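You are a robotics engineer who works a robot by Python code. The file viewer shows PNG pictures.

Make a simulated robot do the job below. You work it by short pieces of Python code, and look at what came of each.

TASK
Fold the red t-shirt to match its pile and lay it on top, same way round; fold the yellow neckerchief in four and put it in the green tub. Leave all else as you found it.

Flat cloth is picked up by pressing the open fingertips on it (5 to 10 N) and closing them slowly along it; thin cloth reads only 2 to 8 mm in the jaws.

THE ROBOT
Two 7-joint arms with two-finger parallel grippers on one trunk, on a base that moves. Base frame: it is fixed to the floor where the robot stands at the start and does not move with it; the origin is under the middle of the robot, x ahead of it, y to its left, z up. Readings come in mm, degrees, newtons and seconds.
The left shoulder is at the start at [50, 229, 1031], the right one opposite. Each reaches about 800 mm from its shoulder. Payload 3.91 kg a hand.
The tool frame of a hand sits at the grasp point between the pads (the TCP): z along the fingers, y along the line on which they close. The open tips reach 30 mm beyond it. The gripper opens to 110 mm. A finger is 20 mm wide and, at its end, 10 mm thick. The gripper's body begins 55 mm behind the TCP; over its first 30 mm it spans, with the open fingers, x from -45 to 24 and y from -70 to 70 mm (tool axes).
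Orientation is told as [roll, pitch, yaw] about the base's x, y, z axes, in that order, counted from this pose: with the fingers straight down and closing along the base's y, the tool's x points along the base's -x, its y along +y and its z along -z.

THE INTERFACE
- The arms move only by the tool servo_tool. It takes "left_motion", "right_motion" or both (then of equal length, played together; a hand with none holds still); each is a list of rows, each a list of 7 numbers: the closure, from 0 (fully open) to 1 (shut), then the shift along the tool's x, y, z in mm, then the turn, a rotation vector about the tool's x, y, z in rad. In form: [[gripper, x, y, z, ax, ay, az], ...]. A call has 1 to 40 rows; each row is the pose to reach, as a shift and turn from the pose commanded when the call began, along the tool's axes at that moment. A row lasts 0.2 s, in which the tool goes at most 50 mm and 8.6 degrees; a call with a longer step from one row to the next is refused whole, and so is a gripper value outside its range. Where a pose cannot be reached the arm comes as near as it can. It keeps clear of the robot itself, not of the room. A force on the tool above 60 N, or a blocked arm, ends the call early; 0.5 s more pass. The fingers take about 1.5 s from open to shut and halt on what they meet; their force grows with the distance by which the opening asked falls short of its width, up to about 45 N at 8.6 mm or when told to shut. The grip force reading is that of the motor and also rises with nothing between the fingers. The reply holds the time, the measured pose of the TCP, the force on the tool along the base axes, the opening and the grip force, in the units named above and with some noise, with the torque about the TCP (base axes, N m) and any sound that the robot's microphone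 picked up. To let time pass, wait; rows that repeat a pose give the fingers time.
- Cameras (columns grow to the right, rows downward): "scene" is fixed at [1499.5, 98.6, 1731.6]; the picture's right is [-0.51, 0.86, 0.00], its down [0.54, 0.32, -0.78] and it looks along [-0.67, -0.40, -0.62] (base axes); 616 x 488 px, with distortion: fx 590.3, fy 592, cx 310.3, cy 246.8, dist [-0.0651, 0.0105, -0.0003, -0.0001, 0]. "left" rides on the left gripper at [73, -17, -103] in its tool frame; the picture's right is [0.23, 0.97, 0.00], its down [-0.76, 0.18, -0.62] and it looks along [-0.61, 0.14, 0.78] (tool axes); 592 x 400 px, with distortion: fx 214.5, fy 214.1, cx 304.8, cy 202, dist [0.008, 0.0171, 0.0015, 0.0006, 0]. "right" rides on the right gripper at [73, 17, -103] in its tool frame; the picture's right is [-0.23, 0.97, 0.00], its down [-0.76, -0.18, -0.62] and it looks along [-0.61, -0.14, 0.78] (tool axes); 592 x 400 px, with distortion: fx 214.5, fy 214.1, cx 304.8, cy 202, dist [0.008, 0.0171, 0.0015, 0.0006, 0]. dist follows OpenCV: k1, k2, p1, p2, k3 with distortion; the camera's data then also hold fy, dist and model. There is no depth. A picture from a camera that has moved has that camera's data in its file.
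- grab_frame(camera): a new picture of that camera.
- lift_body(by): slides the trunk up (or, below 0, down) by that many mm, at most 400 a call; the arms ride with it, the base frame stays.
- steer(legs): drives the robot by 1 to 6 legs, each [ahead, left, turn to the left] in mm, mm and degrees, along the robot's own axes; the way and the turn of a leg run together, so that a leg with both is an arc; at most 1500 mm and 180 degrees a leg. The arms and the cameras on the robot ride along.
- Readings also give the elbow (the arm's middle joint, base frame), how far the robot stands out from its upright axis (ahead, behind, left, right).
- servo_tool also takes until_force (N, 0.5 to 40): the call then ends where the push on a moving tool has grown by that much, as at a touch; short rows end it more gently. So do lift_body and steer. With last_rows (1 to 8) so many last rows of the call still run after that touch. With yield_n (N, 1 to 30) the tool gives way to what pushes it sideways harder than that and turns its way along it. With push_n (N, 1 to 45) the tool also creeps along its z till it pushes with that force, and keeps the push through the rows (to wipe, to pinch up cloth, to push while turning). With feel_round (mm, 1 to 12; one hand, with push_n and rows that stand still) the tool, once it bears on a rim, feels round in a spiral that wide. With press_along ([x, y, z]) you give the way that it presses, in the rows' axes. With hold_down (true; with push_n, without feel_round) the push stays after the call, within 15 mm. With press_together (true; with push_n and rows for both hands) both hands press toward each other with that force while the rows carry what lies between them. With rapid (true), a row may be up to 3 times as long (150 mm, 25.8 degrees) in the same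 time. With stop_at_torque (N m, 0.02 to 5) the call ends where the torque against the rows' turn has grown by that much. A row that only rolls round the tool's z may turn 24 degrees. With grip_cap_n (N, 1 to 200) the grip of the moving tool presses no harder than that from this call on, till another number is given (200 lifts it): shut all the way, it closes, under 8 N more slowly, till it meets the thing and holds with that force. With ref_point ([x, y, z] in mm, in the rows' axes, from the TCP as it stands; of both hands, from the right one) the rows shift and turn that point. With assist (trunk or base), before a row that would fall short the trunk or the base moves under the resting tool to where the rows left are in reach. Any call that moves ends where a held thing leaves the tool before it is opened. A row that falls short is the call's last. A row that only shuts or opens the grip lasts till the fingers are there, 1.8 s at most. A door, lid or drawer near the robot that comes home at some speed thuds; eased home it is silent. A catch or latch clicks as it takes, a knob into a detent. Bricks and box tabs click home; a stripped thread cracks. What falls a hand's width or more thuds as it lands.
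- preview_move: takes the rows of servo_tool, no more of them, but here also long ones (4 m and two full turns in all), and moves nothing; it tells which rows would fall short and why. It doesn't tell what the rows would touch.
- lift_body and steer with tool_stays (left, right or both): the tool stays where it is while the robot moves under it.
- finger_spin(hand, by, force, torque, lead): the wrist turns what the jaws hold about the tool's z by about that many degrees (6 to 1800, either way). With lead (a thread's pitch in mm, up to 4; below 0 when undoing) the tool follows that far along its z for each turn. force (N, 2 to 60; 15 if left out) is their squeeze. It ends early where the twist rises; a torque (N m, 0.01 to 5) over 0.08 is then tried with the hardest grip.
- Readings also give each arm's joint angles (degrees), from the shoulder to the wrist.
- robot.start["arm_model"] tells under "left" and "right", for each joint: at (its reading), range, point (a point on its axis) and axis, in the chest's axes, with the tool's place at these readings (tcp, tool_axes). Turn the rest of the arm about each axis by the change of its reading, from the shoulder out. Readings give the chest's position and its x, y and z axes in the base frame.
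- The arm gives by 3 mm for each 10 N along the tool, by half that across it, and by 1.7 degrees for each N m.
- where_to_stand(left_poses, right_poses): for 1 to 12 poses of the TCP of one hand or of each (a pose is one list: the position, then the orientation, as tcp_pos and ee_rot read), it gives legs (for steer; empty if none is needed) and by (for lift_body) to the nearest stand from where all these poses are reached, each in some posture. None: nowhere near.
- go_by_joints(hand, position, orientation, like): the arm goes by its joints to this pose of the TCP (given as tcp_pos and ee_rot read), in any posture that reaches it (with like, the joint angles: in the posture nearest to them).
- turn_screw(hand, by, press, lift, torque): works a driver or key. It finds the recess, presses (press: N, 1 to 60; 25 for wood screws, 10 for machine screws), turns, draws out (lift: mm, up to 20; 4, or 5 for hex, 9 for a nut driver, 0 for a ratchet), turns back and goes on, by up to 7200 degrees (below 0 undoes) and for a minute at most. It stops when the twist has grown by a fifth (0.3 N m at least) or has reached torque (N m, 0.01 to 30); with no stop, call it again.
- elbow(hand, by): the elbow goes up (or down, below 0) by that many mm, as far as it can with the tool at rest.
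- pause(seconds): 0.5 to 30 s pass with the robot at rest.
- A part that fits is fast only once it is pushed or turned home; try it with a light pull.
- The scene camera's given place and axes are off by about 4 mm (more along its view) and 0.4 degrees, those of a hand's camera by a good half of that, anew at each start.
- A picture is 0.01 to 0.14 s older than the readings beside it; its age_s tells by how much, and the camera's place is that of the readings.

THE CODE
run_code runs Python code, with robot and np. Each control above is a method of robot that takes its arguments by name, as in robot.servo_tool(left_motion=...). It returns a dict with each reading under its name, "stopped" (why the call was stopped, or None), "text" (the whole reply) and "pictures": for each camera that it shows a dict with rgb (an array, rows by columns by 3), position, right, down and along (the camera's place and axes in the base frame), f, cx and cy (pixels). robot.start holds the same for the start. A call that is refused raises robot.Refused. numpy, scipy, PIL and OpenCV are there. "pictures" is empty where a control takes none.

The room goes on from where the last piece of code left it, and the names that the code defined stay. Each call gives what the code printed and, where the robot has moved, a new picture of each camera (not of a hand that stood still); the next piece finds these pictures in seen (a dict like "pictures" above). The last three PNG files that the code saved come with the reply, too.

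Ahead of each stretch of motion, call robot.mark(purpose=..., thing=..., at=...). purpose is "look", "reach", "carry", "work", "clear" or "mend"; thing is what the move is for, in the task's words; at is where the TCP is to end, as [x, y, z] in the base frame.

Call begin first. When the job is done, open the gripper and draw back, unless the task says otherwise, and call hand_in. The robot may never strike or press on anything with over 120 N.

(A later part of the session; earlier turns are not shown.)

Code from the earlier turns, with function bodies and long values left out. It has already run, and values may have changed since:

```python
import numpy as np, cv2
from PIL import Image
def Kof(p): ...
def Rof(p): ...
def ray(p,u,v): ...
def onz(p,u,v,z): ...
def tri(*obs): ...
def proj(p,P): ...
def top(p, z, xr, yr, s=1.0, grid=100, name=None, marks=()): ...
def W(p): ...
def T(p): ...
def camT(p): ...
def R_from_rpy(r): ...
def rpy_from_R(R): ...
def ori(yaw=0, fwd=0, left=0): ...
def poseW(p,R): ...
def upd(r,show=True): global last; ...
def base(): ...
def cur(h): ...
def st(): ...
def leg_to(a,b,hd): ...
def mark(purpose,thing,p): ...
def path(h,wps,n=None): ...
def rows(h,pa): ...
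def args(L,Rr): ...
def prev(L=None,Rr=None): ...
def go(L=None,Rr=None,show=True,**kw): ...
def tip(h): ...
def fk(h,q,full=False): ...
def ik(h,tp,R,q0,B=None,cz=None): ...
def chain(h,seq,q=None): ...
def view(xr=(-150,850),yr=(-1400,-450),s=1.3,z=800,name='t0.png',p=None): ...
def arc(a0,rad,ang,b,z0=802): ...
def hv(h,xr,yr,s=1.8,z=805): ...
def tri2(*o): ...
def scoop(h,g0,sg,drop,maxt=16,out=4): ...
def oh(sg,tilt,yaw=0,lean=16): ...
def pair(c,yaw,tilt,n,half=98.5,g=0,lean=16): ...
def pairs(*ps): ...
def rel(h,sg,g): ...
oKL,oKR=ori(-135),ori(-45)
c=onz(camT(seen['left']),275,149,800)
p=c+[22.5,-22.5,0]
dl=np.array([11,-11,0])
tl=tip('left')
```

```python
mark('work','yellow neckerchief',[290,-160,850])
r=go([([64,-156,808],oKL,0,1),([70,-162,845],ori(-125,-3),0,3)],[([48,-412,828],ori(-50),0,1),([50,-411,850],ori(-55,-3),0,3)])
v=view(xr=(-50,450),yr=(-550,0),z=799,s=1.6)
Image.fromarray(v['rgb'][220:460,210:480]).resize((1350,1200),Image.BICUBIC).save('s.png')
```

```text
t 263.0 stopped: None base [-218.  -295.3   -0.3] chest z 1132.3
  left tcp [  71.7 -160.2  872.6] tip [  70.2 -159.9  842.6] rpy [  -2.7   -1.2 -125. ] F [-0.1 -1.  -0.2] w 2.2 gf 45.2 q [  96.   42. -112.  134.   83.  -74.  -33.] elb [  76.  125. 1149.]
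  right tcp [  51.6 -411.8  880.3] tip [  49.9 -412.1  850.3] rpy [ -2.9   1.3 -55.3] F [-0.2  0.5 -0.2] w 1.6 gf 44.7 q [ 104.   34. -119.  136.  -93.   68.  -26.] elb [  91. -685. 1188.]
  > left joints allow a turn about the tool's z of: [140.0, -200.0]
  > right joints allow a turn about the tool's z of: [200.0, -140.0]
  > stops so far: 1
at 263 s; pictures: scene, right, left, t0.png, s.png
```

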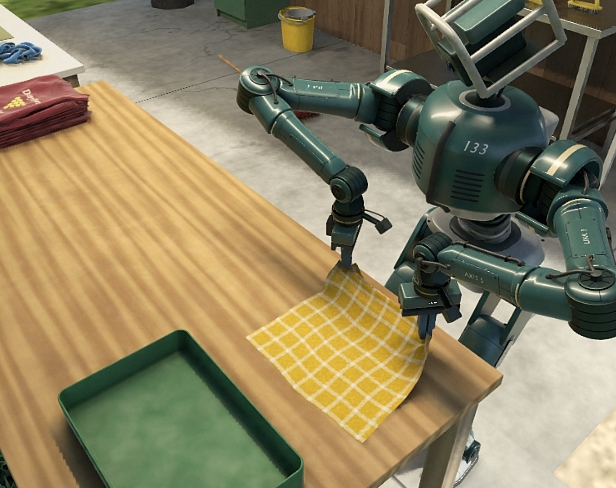

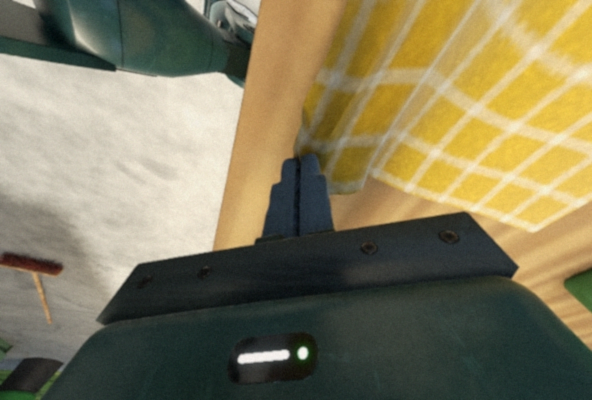

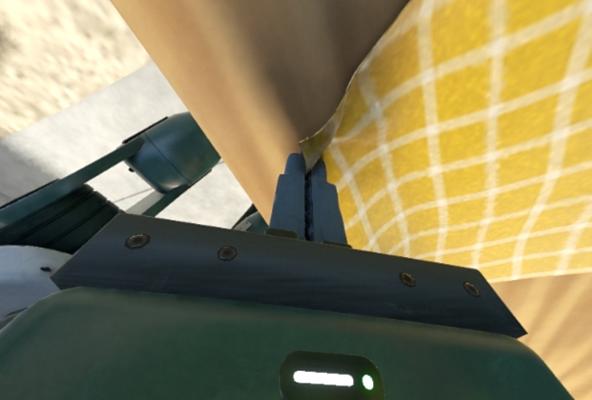

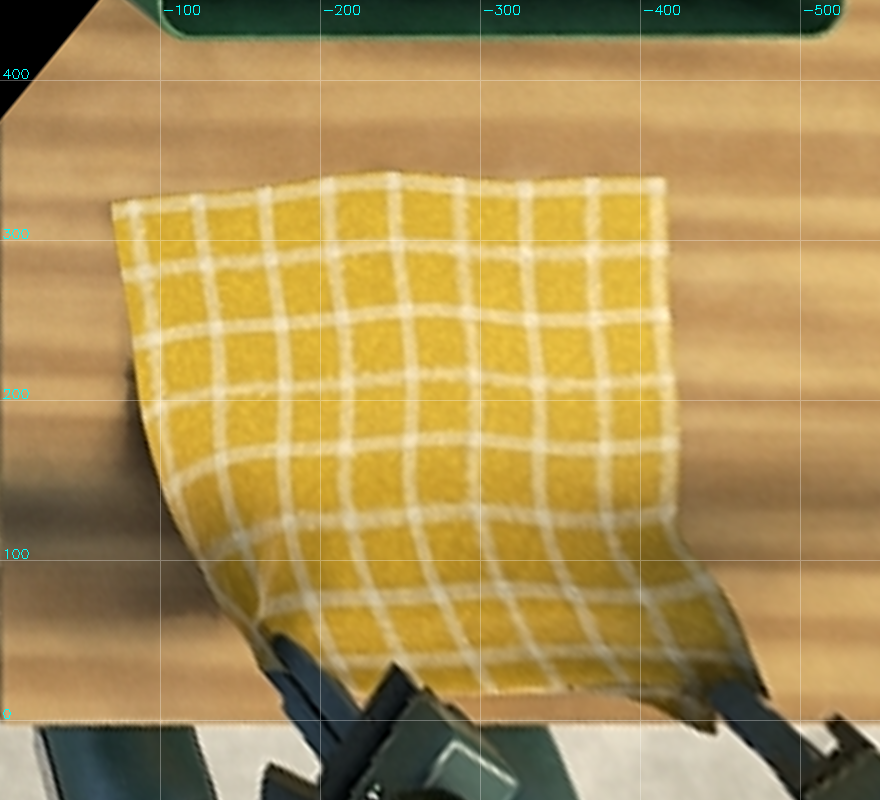

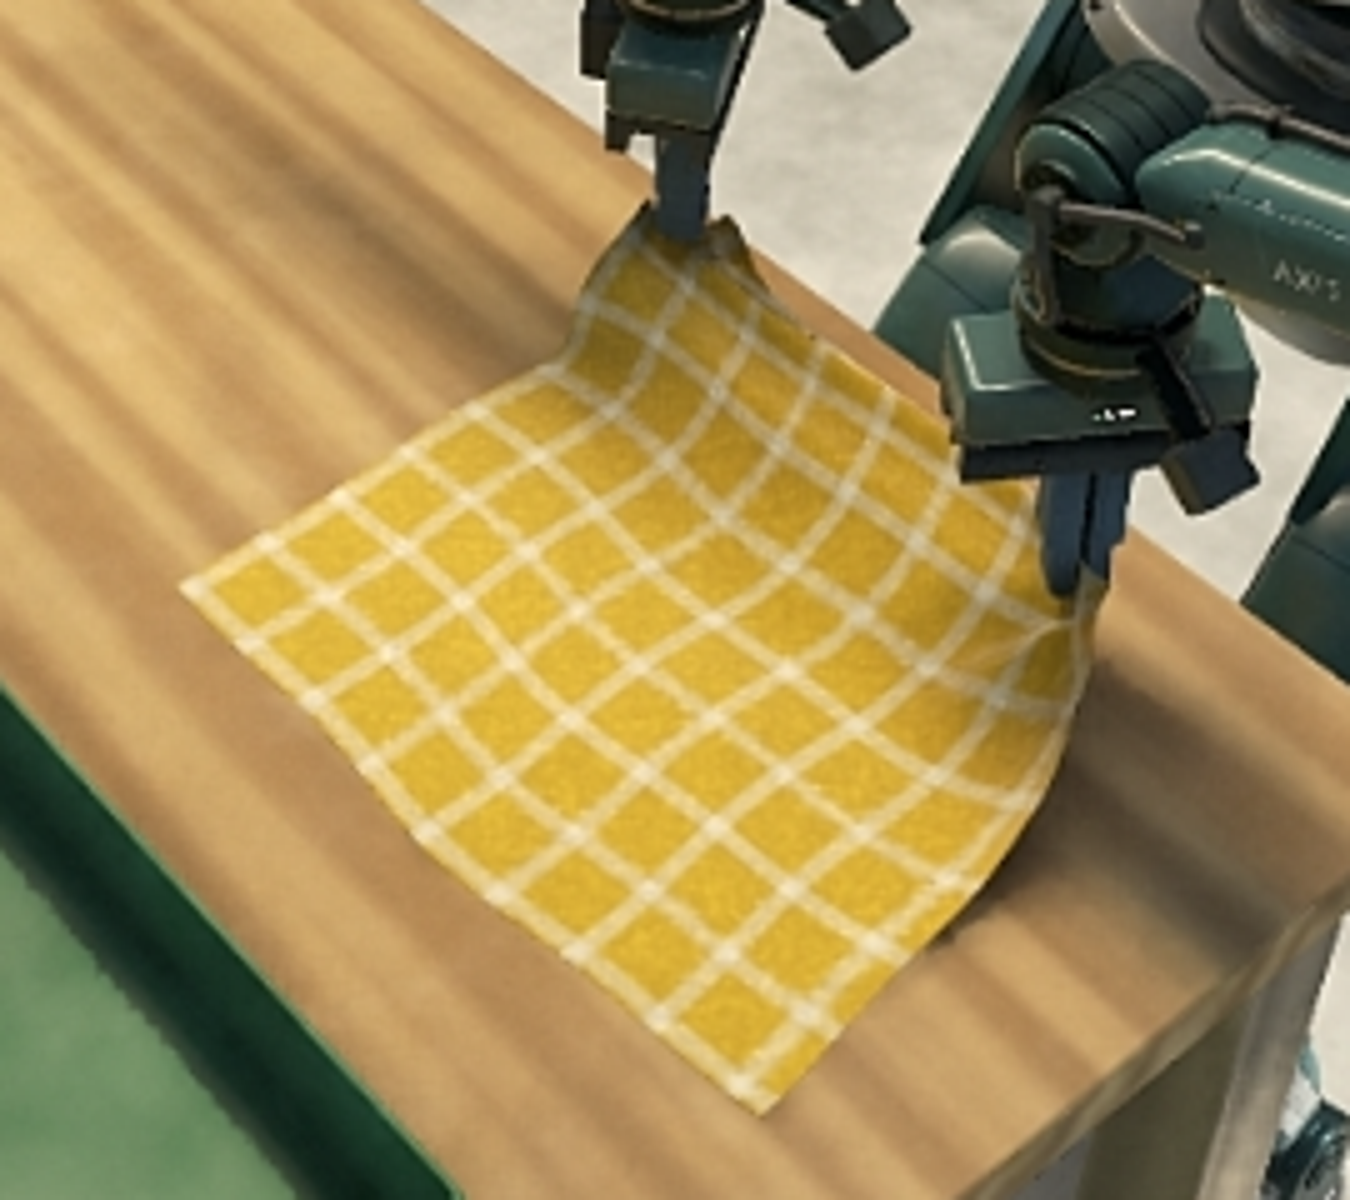

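```python
L=[([110,-155,875],ori(-112,-10),0,3),([175,-146,882],ori(-100,-22),0,4),([238,-138,852],ori(-95,-32),0,4)]
Rr=[([100,-406,888],ori(-68,-10),0,3),([182,-398,896],ori(-78,-22),0,4),([266,-389,860],ori(-82,-32),0,4)]
prev(L+[([268,-134,822],ori(-95,-32),0,3)],Rr+[([300,-387,820],ori(-82,-30),0,3)])
r=go(L,Rr)
v=view(xr=(50,450),yr=(-550,0),z=799,s=1.6)
hl=hv('left',(100,420),(-300,0),s=2.5,z=800);hr=hv('right',(100,420),(-520,-220),s=2.5,z=798)
```

```text
left_motion 14 max step 20.1 4.9
right_motion 14 max step 26.2 4.8
every row is in reach
t 265.7 stopped: None base [-218.  -295.3   -0.3] chest z 1131.0
  left tcp [ 253.8 -137.2  876.1] tip [ 237.8 -137.4  850.7] rpy [-32.1  -3.  -93.9] F [-0.8 -3.7 -0.4] w 2.2 gf 44.5 q [  90.   23. -109.   65.  119.  -98.  -56.] elb [ 125.   37. 1122.]
  right tcp [ 281.9 -388.5  885.7] tip [ 266.  -388.3  860.3] rpy [-31.7   4.7 -83.4] F [ 0.1  2.8 -0.7] w 1.6 gf 44.9 q [  90.    8. -111.   48.  -56.  100.  -62.] elb [ 140. -551. 1123.]
  > left joints allow a turn about the tool's z of: [120.0, -240.0]
  > right joints allow a turn about the tool's z of: [240.0, -110.0]
  > stops so far: 1
at 266 s; pictures: scene, right, left, t0.png, l.png, r.png
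```

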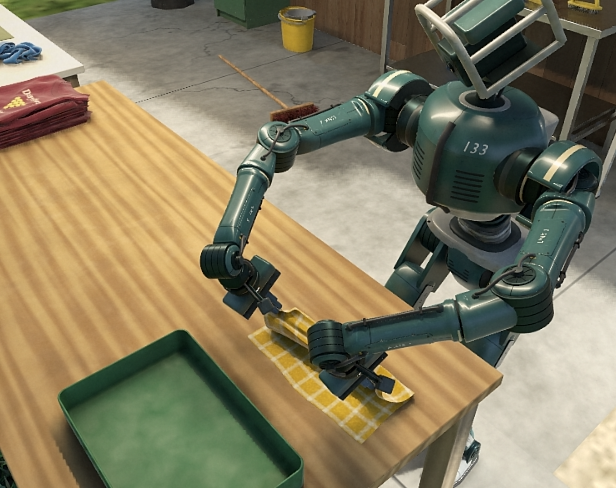

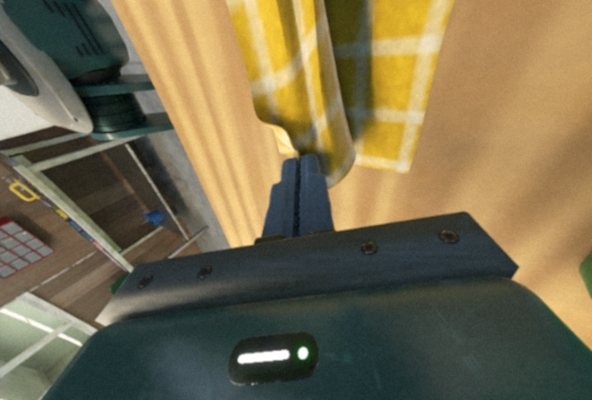

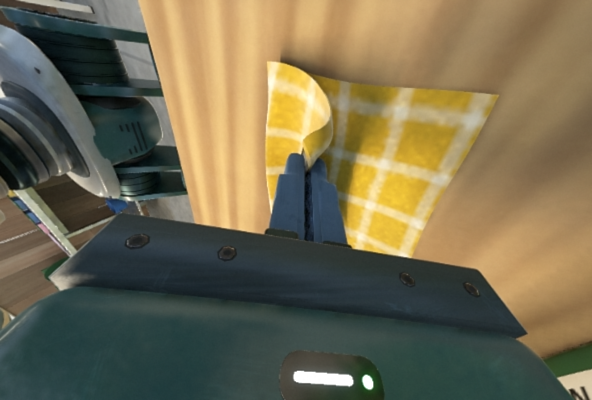

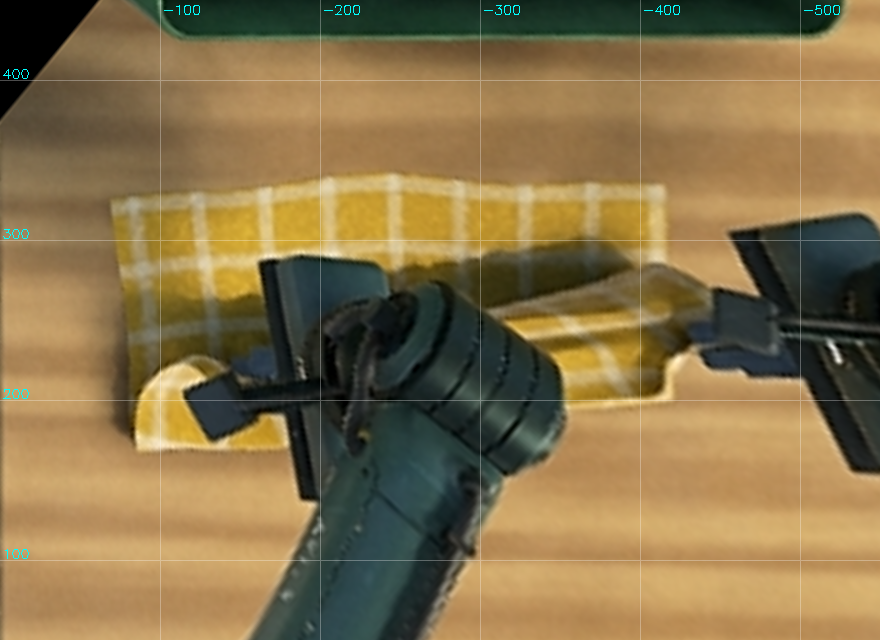

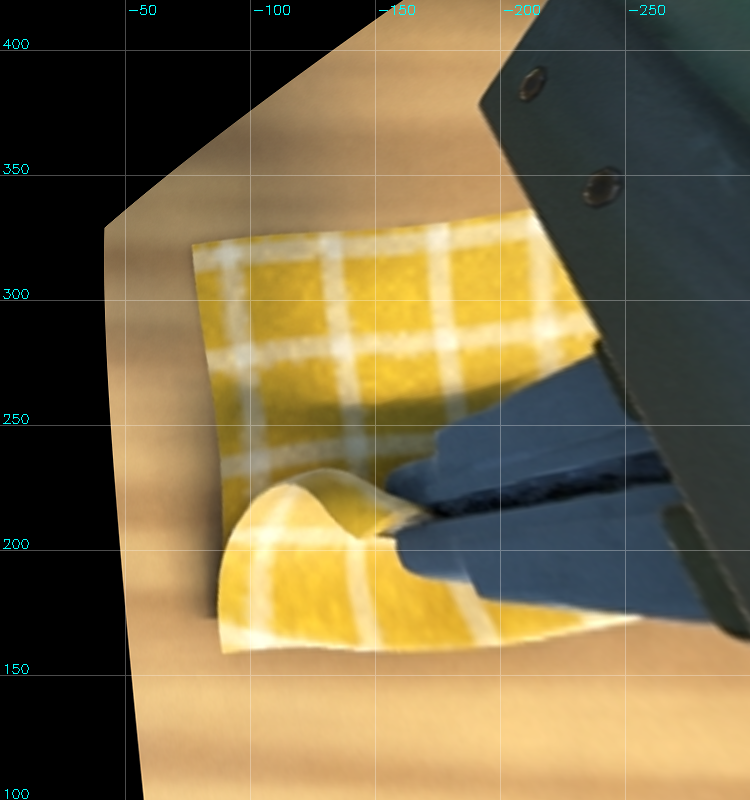

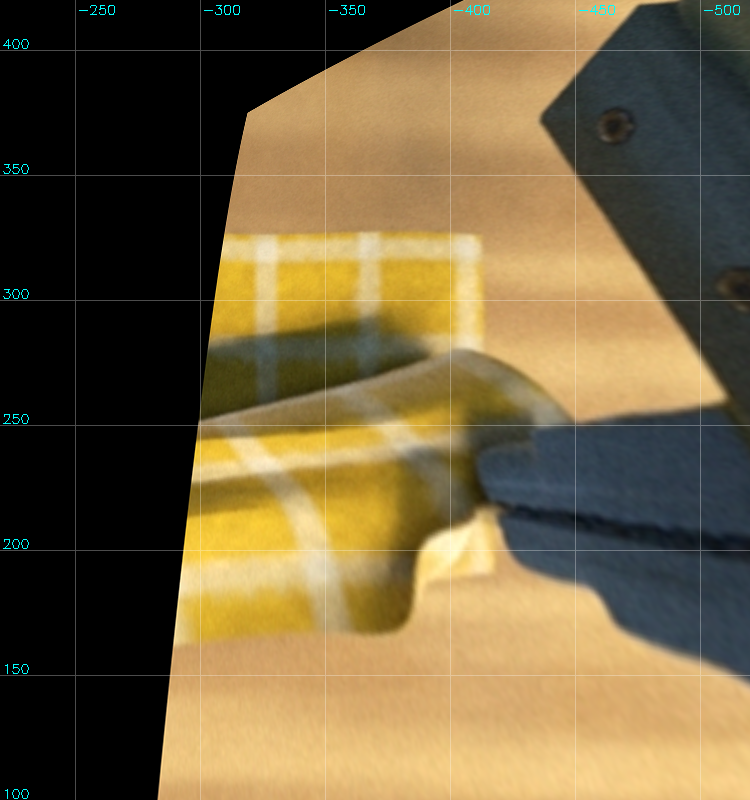

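```python
r=go([([222,-140,843],ori(-95,-38),0,4)],[([226,-387,850],ori(-82,-40),0,4)])
v=view(xr=(50,450),yr=(-550,0),z=803,s=1.6)
hl=hv('left',(100,420),(-300,0),s=2.5,z=803);hr=hv('right',(100,420),(-520,-220),s=2.5,z=801)
```

```text
t 267.3 stopped: None base [-218.  -295.3   -0.3] chest z 1131.0
  left tcp [ 241.4 -139.6  866.2] tip [ 222.9 -139.4  842.6] rpy [-38.   -2.8 -94.1] F [-0.9 -2.3 -0.2] w 2.2 gf 44.4 q [  87.   21. -109.   62.  121. -102.  -57.] elb [ 127.   27. 1109.]
  right tcp [ 245.5 -388.1  872.6] tip [ 226.4 -388.2  849.5] rpy [-39.5   5.  -83.6] F [ 0.   1.4 -0.4] w 1.6 gf 44.9 q [  87.   10. -111.   52.  -53.  103.  -59.] elb [ 138. -560. 1110.]
  > left joints allow a turn about the tool's z of: [120.0, -240.0]
  > right joints allow a turn about the tool's z of: [240.0, -120.0]
  > stops so far: 1
at 268 s; pictures: scene, right, left, t0.png, l.png, r.png
```

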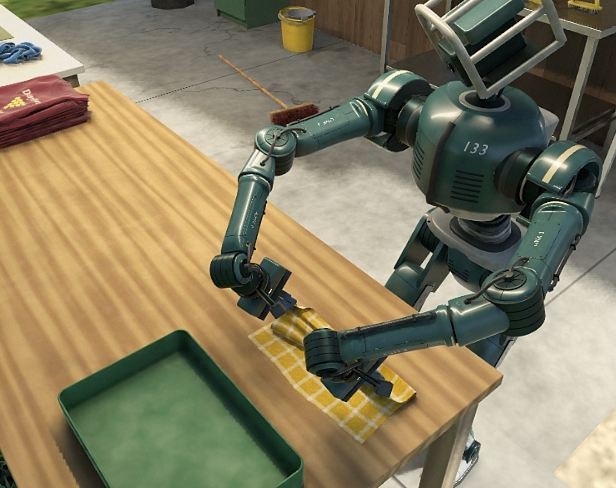

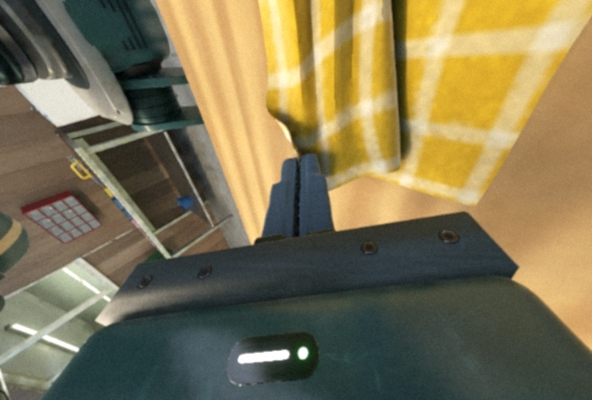

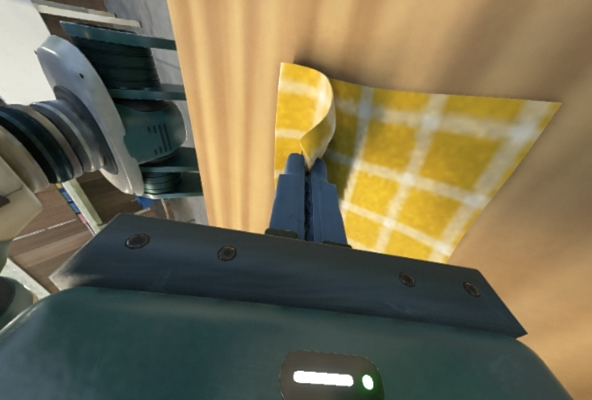

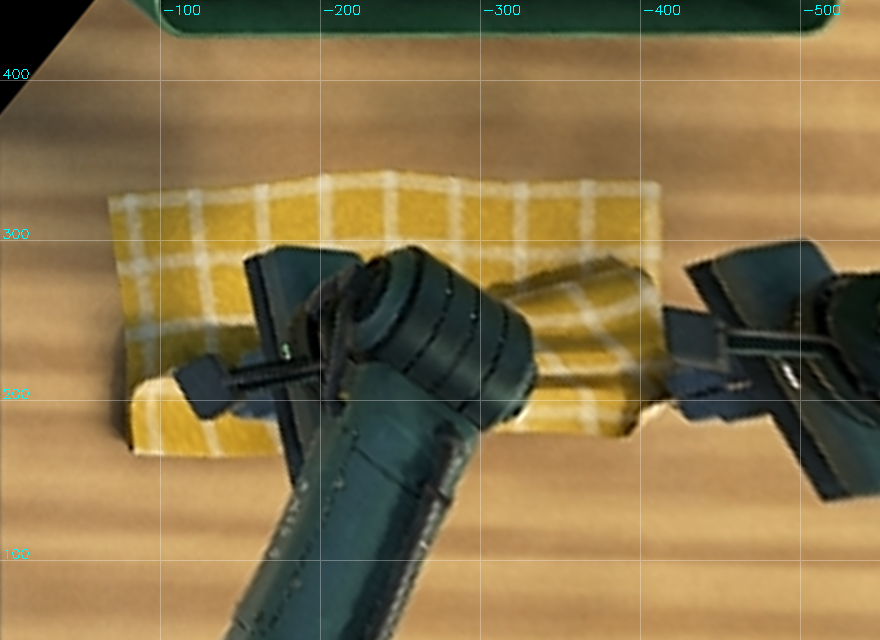

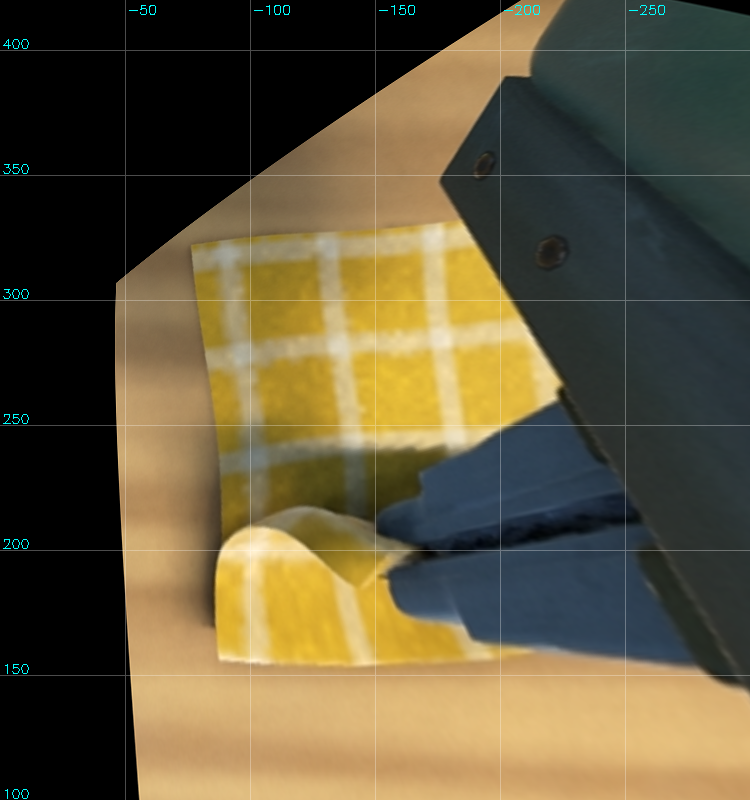

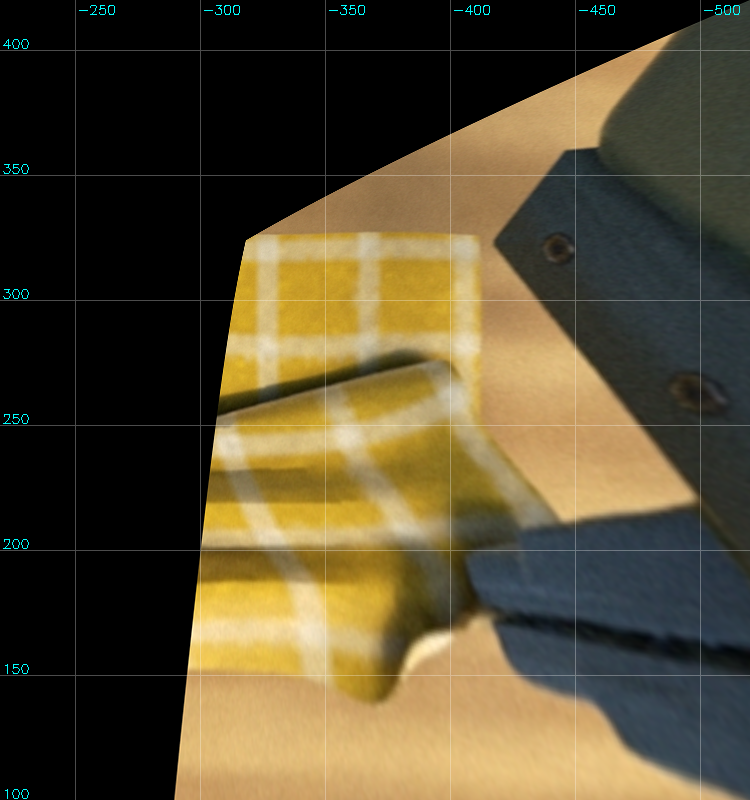

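```python
mark('mend','yellow neckerchief',[100,-155,915])
L=[([170,-147,885],ori(-112,-28),0,4),([100,-156,886],ori(-135,-15),0,4)]
Rr=[([168,-393,908],ori(-66,-28),0,4),([82,-404,902],ori(-45,-15),0,4)]
prev(L,Rr);r=go(L,Rr)
v=view(xr=(-50,450),yr=(-550,0),z=799,s=1.6)
Image.fromarray(v['rgb'][220:460,210:480]).resize((1350,1200),Image.BICUBIC).save('s.png')
```

```text
left_motion 8 max step 20.9 6.6
right_motion 8 max step 26.5 6.2
every row is in reach
t 269.7 stopped: None base [-218.  -295.3   -0.3] chest z 1132.2
  left tcp [ 107.3 -156.3  916.1] tip [  99.5 -156.2  887.1] rpy [ -10.9  -10.4 -134.1] F [-0.3 -0.5 -0.2] w 2.2 gf 45.1 q [  96.   42. -104.  120.  104.  -83.  -60.] elb [  74.  127. 1155.]
  right tcp [  89.6 -403.6  931.4] tip [  81.7 -403.6  902.5] rpy [-11.1  10.7 -46.3] F [ 0.  -0.1 -0.1] w 1.6 gf 45.0 q [ 103.   36. -107.  122.  -71.   79.  -55.] elb [  87. -691. 1184.]
  > left joints allow a turn about the tool's z of: [110.0, -250.0]
  > right joints allow a turn about the tool's z of: [250.0, -120.0]
  > stops so far: 1
at 270 s; pictures: scene, right, left, t0.png, s.png
```

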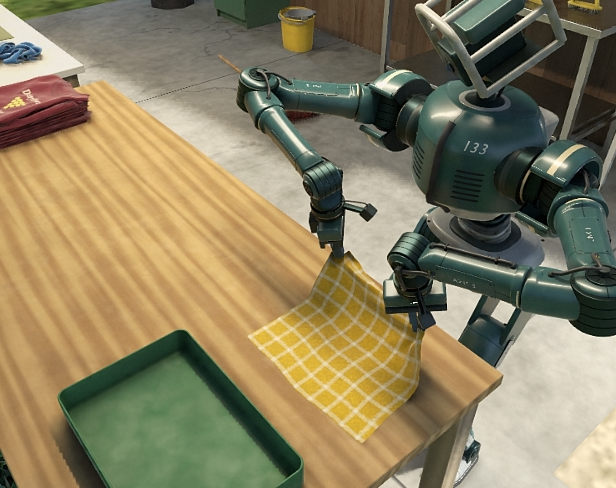

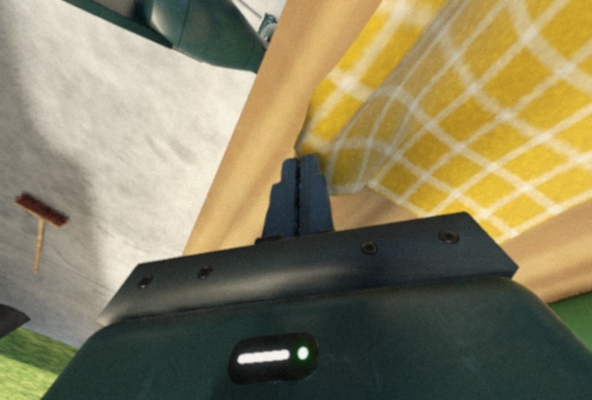

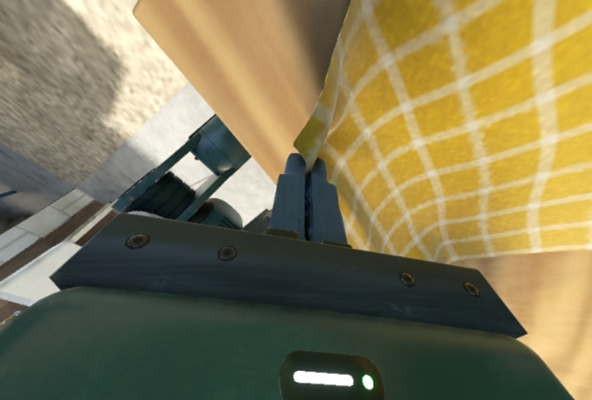

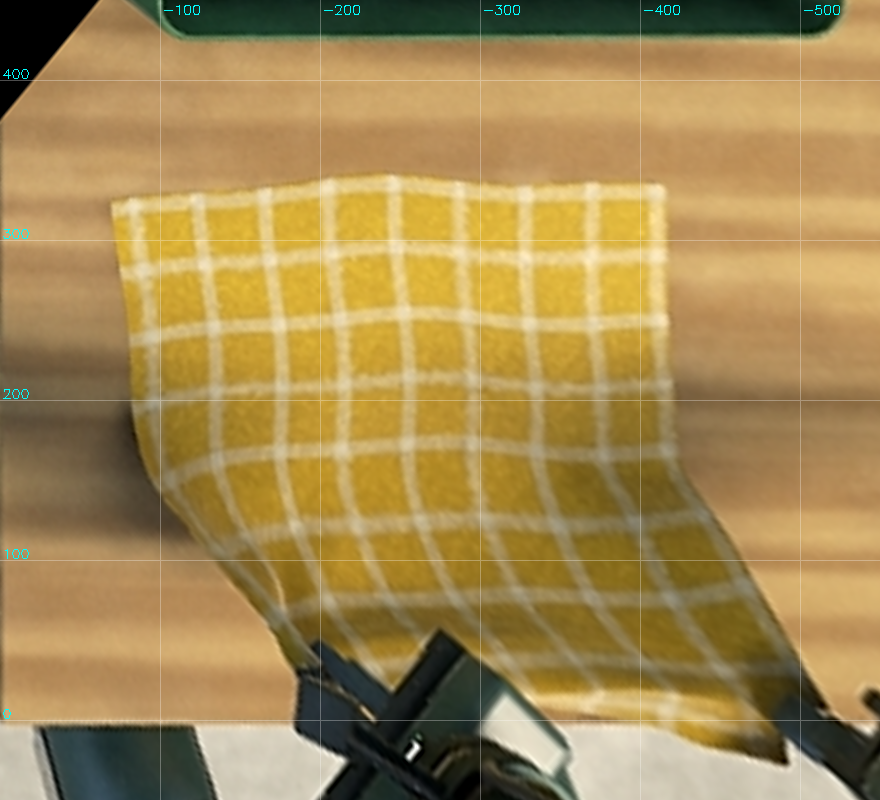

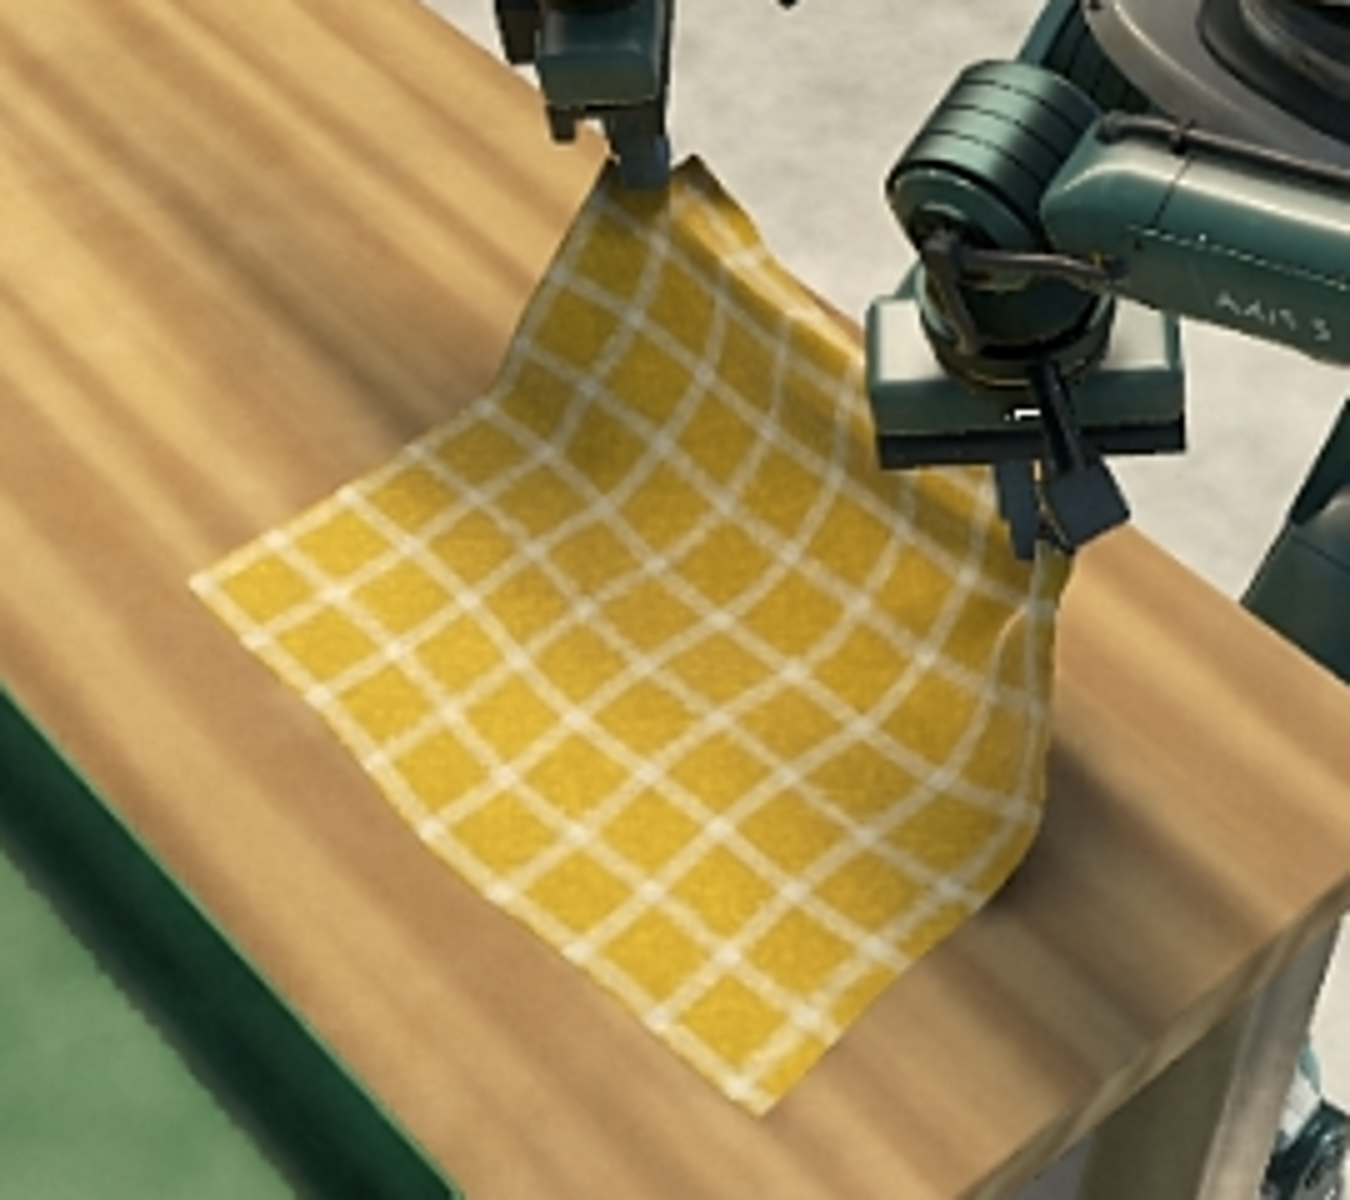

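```python
mark('work','yellow neckerchief',[255,-140,865])
L=[([125,-152,878],ori(-130,-42),0,4),([175,-146,864],ori(-128,-58),0,4)]
Rr=[([112,-401,888],ori(-45,-42),0,4),([172,-395,868],ori(-40,-60),0,4)]
prev(L+[([225,-140,848],ori(-128,-55),0,3)],Rr+[([230,-389,848],ori(-40,-55),0,3)]);prev(L,Rr)
```

```text
left_motion 11 max step 18.6 6.9
right_motion 11 max step 21.3 6.7
right hand would fall short: row 11 (row 11: joint 3, 6 at its end (1 is at the shoulder); short by 19.0 mm and 1.0 degrees; no clear posture reaches the last pose from here; it does with the base 100.0 mm ahead and 0.0 to the left; it does with the tool turned by [6.0, -23.0, -19.0] degrees about the base axes; with assist the robot looks for a place from which the rows are in reach)
left_motion 8 max step 17.2 6.9
right_motion 8 max step 20.8 6.7
every row is in reach
at 270 s; pictures: scene
```

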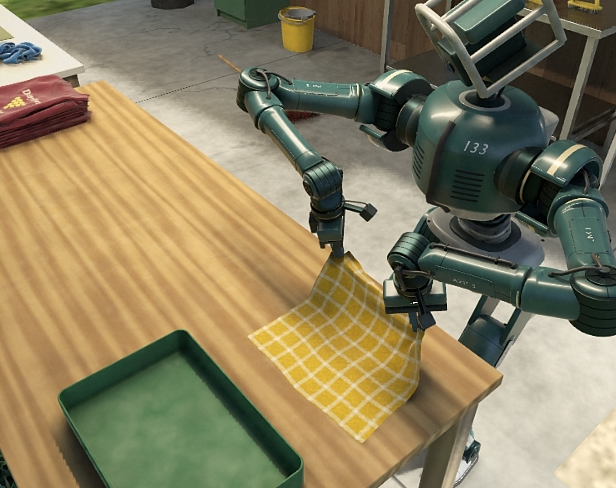

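```python
r=go(L,Rr)
v=view(xr=(50,450),yr=(-550,0),z=803,s=1.6)
hl=hv('left',(60,380),(-300,0),s=2.5,z=803);hr=hv('right',(60,380),(-520,-220),s=2.5,z=801);print(hl['position'],hr['position'])
```

```text
t 272.2 stopped: None base [-218.  -295.3   -0.3] chest z 1132.3
  left tcp [ 200.5 -146.1  880.1] tip [ 175.2 -146.1  864.1] rpy [ -51.2  -31.5 -112.7] F [-2.  -1.3 -0.3] w 2.2 gf 45.1 q [  83.   18. -108.   57.  131. -115.  -88.] elb [ 129.   13. 1088.]
  right tcp [ 198.2 -394.4  883.6] tip [ 172.2 -394.4  868.6] rpy [-47.9  41.6 -59.1] F [-0.4 -0.1 -0.8] w 1.6 gf 45.1 q [  83.   10. -112.   50.  -42.  115.  -99.] elb [ 136. -558. 1088.]
  > left joints allow a turn about the tool's z of: [80.0, -270.0]
  > right joints allow a turn about the tool's z of: [280.0, -70.0]
  > stops so far: 1
[303.7 -77.7 908.2] [ 265.4 -334.8  973.5]
at 273 s; pictures: scene, right, left, t0.png, l.png, r.png
```

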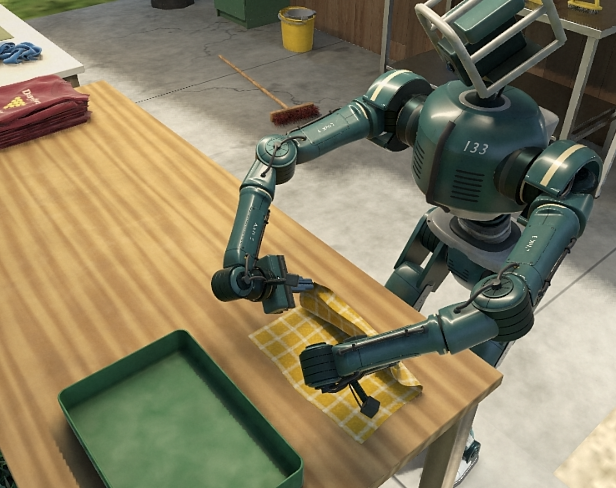

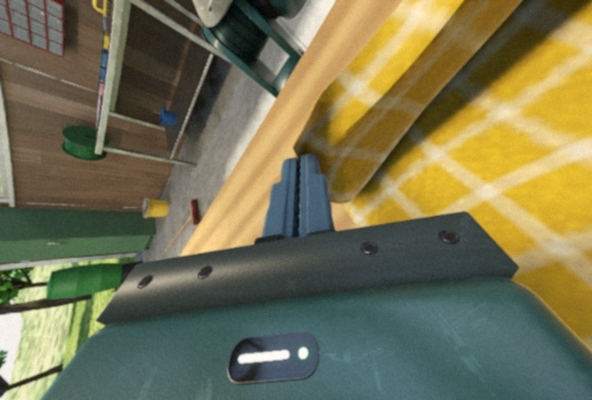

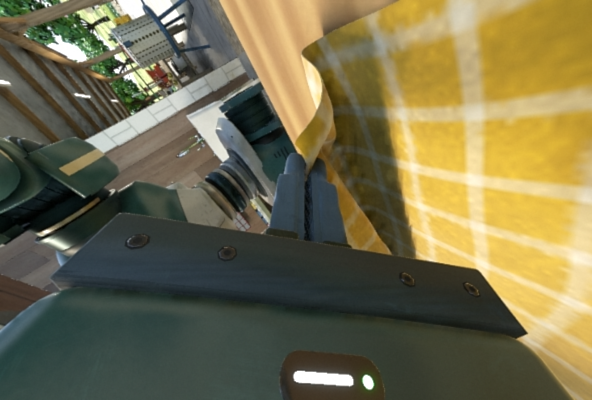

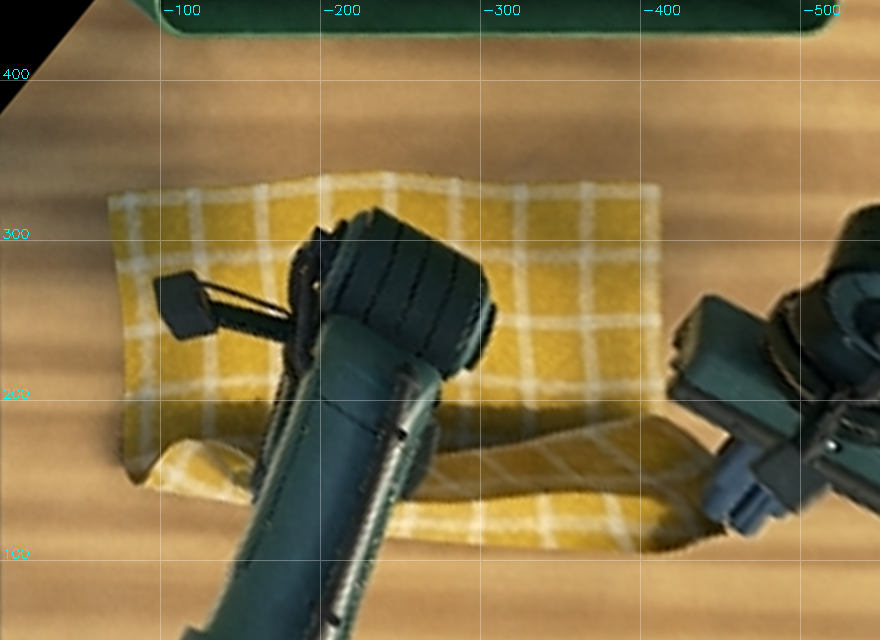

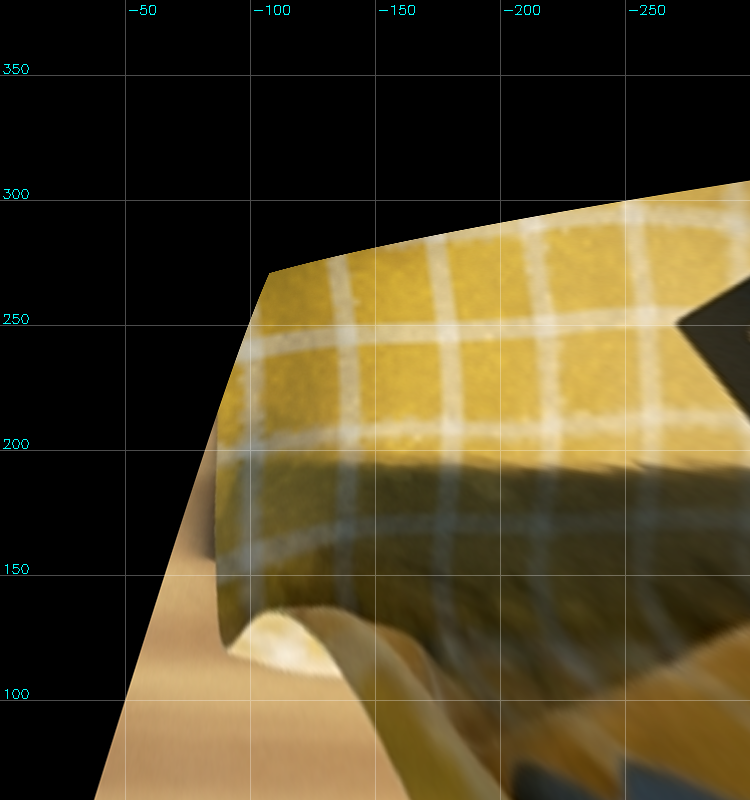

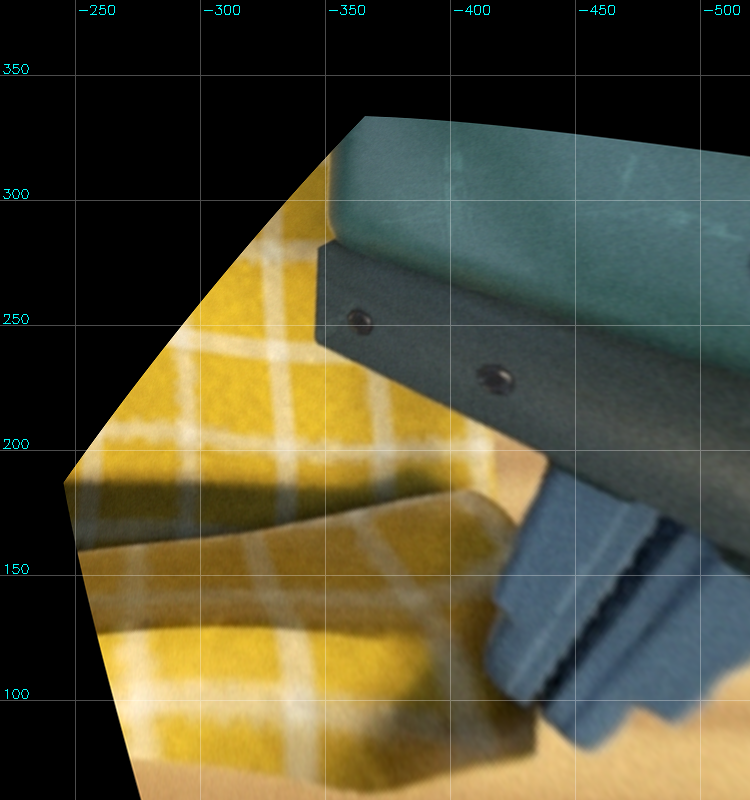

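```python
oa,ob=ori(-128,-54),ori(-40,-52)
L=[([217,-140,856],oa,0,4)];Rr=[([210,-389,864],ob,0,4)]
prev(L,Rr);r=go(L,Rr,show=False)
mark('clear','yellow neckerchief',[240,-110,960])
L=[([219,-138,858],oa,30,3),([228,-122,895],ori(-135,-38),44,3),([235,-110,935],ori(-150,-15),50,4)]
Rr=[([212,-391,866],ori(-40,-51),30,3),([222,-402,902],ori(-48,-36),44,3),([235,-400,940],ori(-68,-15),50,4)]
prev(L,Rr);r=go(L,Rr)
v=view(xr=(50,450),yr=(-550,0),z=803,s=1.6)
hl=hv('left',(60,400),(-450,0),s=2,z=803);hr=hv('right',(60,400),(-520,-120),s=2,z=801)
```

```text
left_motion 4 max step 10.4 0.9
right_motion 4 max step 9.0 2.0
every row is in reach
left_motion 10 max step 18.2 6.9
right_motion 10 max step 17.4 7.2
every row is in reach
t 276.7 stopped: None base [-218.  -295.3   -0.3] chest z 1132.2
  left tcp [ 243.2 -109.6  964.4] tip [ 235.3 -109.5  935.5] rpy [  -7.9  -13.1 -149.1] F [-0.4 -0.1 -0.1] w 50.2 gf 0.0 q [ 113.   34. -121.   89.  121.  -84. -105.] elb [  84.   90. 1227.]
  right tcp [ 243.2 -399.8  968.7] tip [ 235.5 -399.7  939.7] rpy [-13.9   5.6 -69. ] F [-0.1 -0.1 -0.5] w 48.4 gf 0.0 q [ 110.   23. -115.   85.  -58.   84.  -59.] elb [ 110. -629. 1222.]
  > left joints allow a turn about the tool's z of: [70.0, -290.0]
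  > right joints allow a turn about the tool's z of: [250.0, -120.0]
  > stops so far: 1
at 277 s; pictures: scene, right, left, t0.png, l.png, r.png
```

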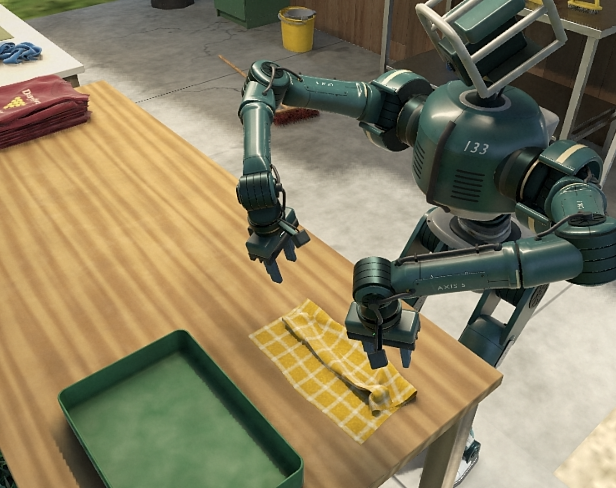

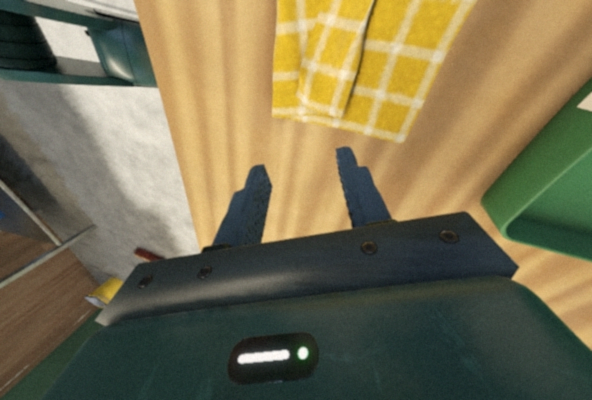

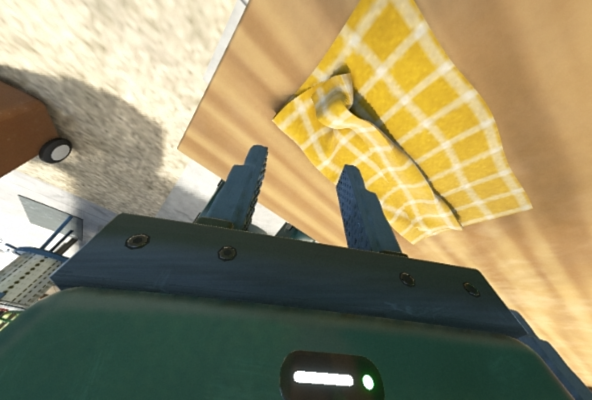

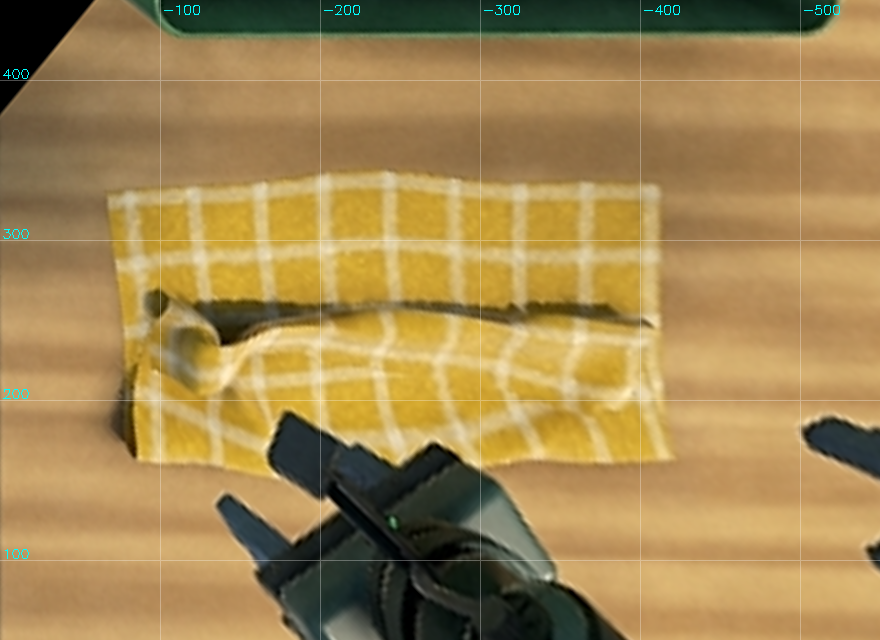

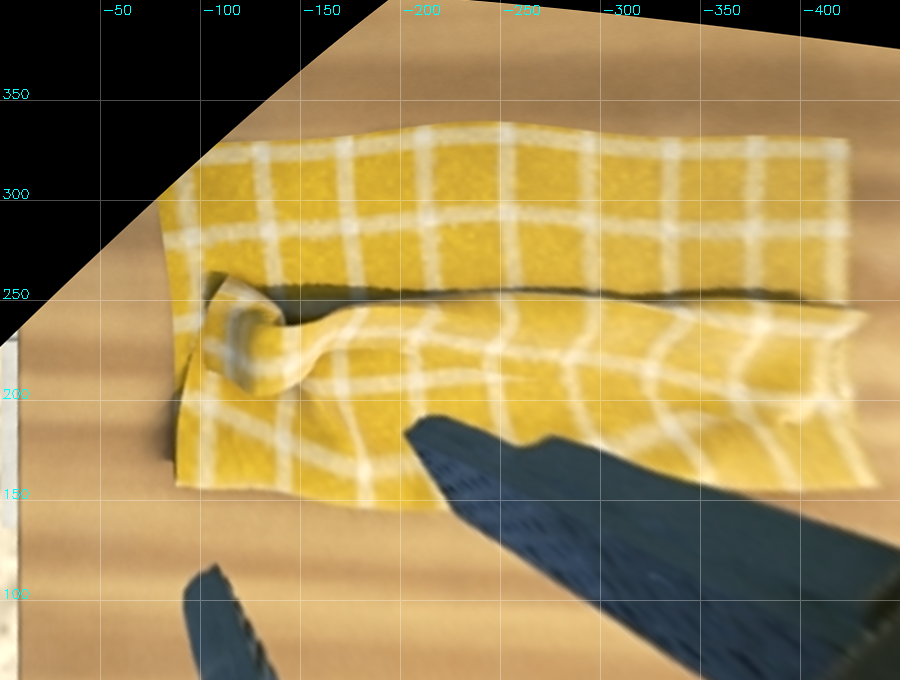

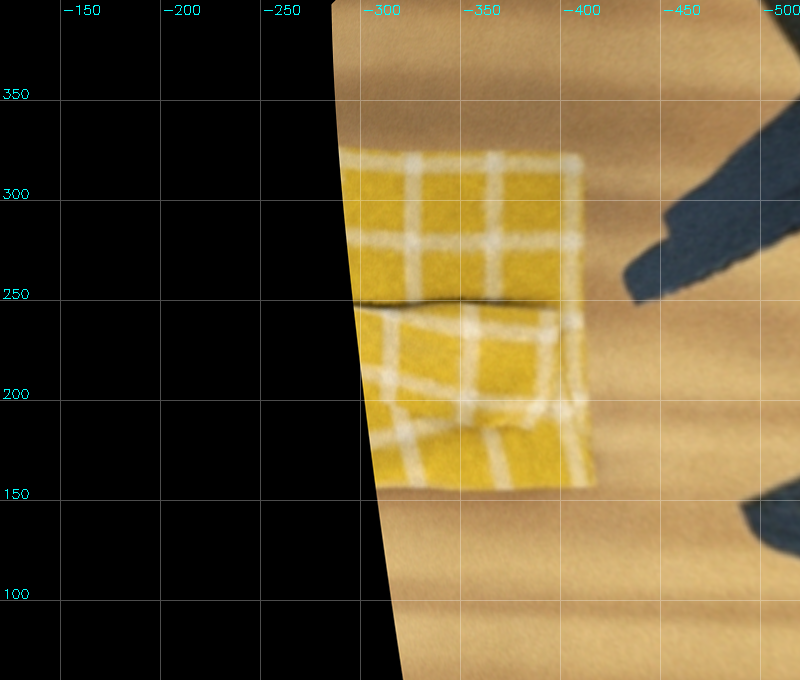

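```python
st()
cam=view((50,450),(-520,20),z=803,s=2)
hv('left',(100,400),(-300,0),s=3,z=803)
hv('right',(100,400),(-500,-200),s=3,z=803)
```

```text
t 276.7 stopped: None base [-218.  -295.3   -0.3] chest z 1132.2
  left tcp [ 243.2 -109.6  964.4] tip [ 235.3 -109.5  935.5] rpy [  -7.9  -13.1 -149.1] F [-0.4 -0.1 -0.1] w 50.2 gf 0.0 q [ 113.   34. -121.   89.  121.  -84. -105.] elb [  84.   90. 1227.]
  right tcp [ 243.2 -399.8  968.7] tip [ 235.5 -399.7  939.7] rpy [-13.9   5.6 -69. ] F [-0.1 -0.1 -0.5] w 48.4 gf 0.0 q [ 110.   23. -115.   85.  -58.   84.  -59.] elb [ 110. -629. 1222.]
  > left joints allow a turn about the tool's z of: [70.0, -290.0]
  > right joints allow a turn about the tool's z of: [250.0, -120.0]
  > stops so far: 1
at 277 s; pictures: t0.png, l.png, r.png
```

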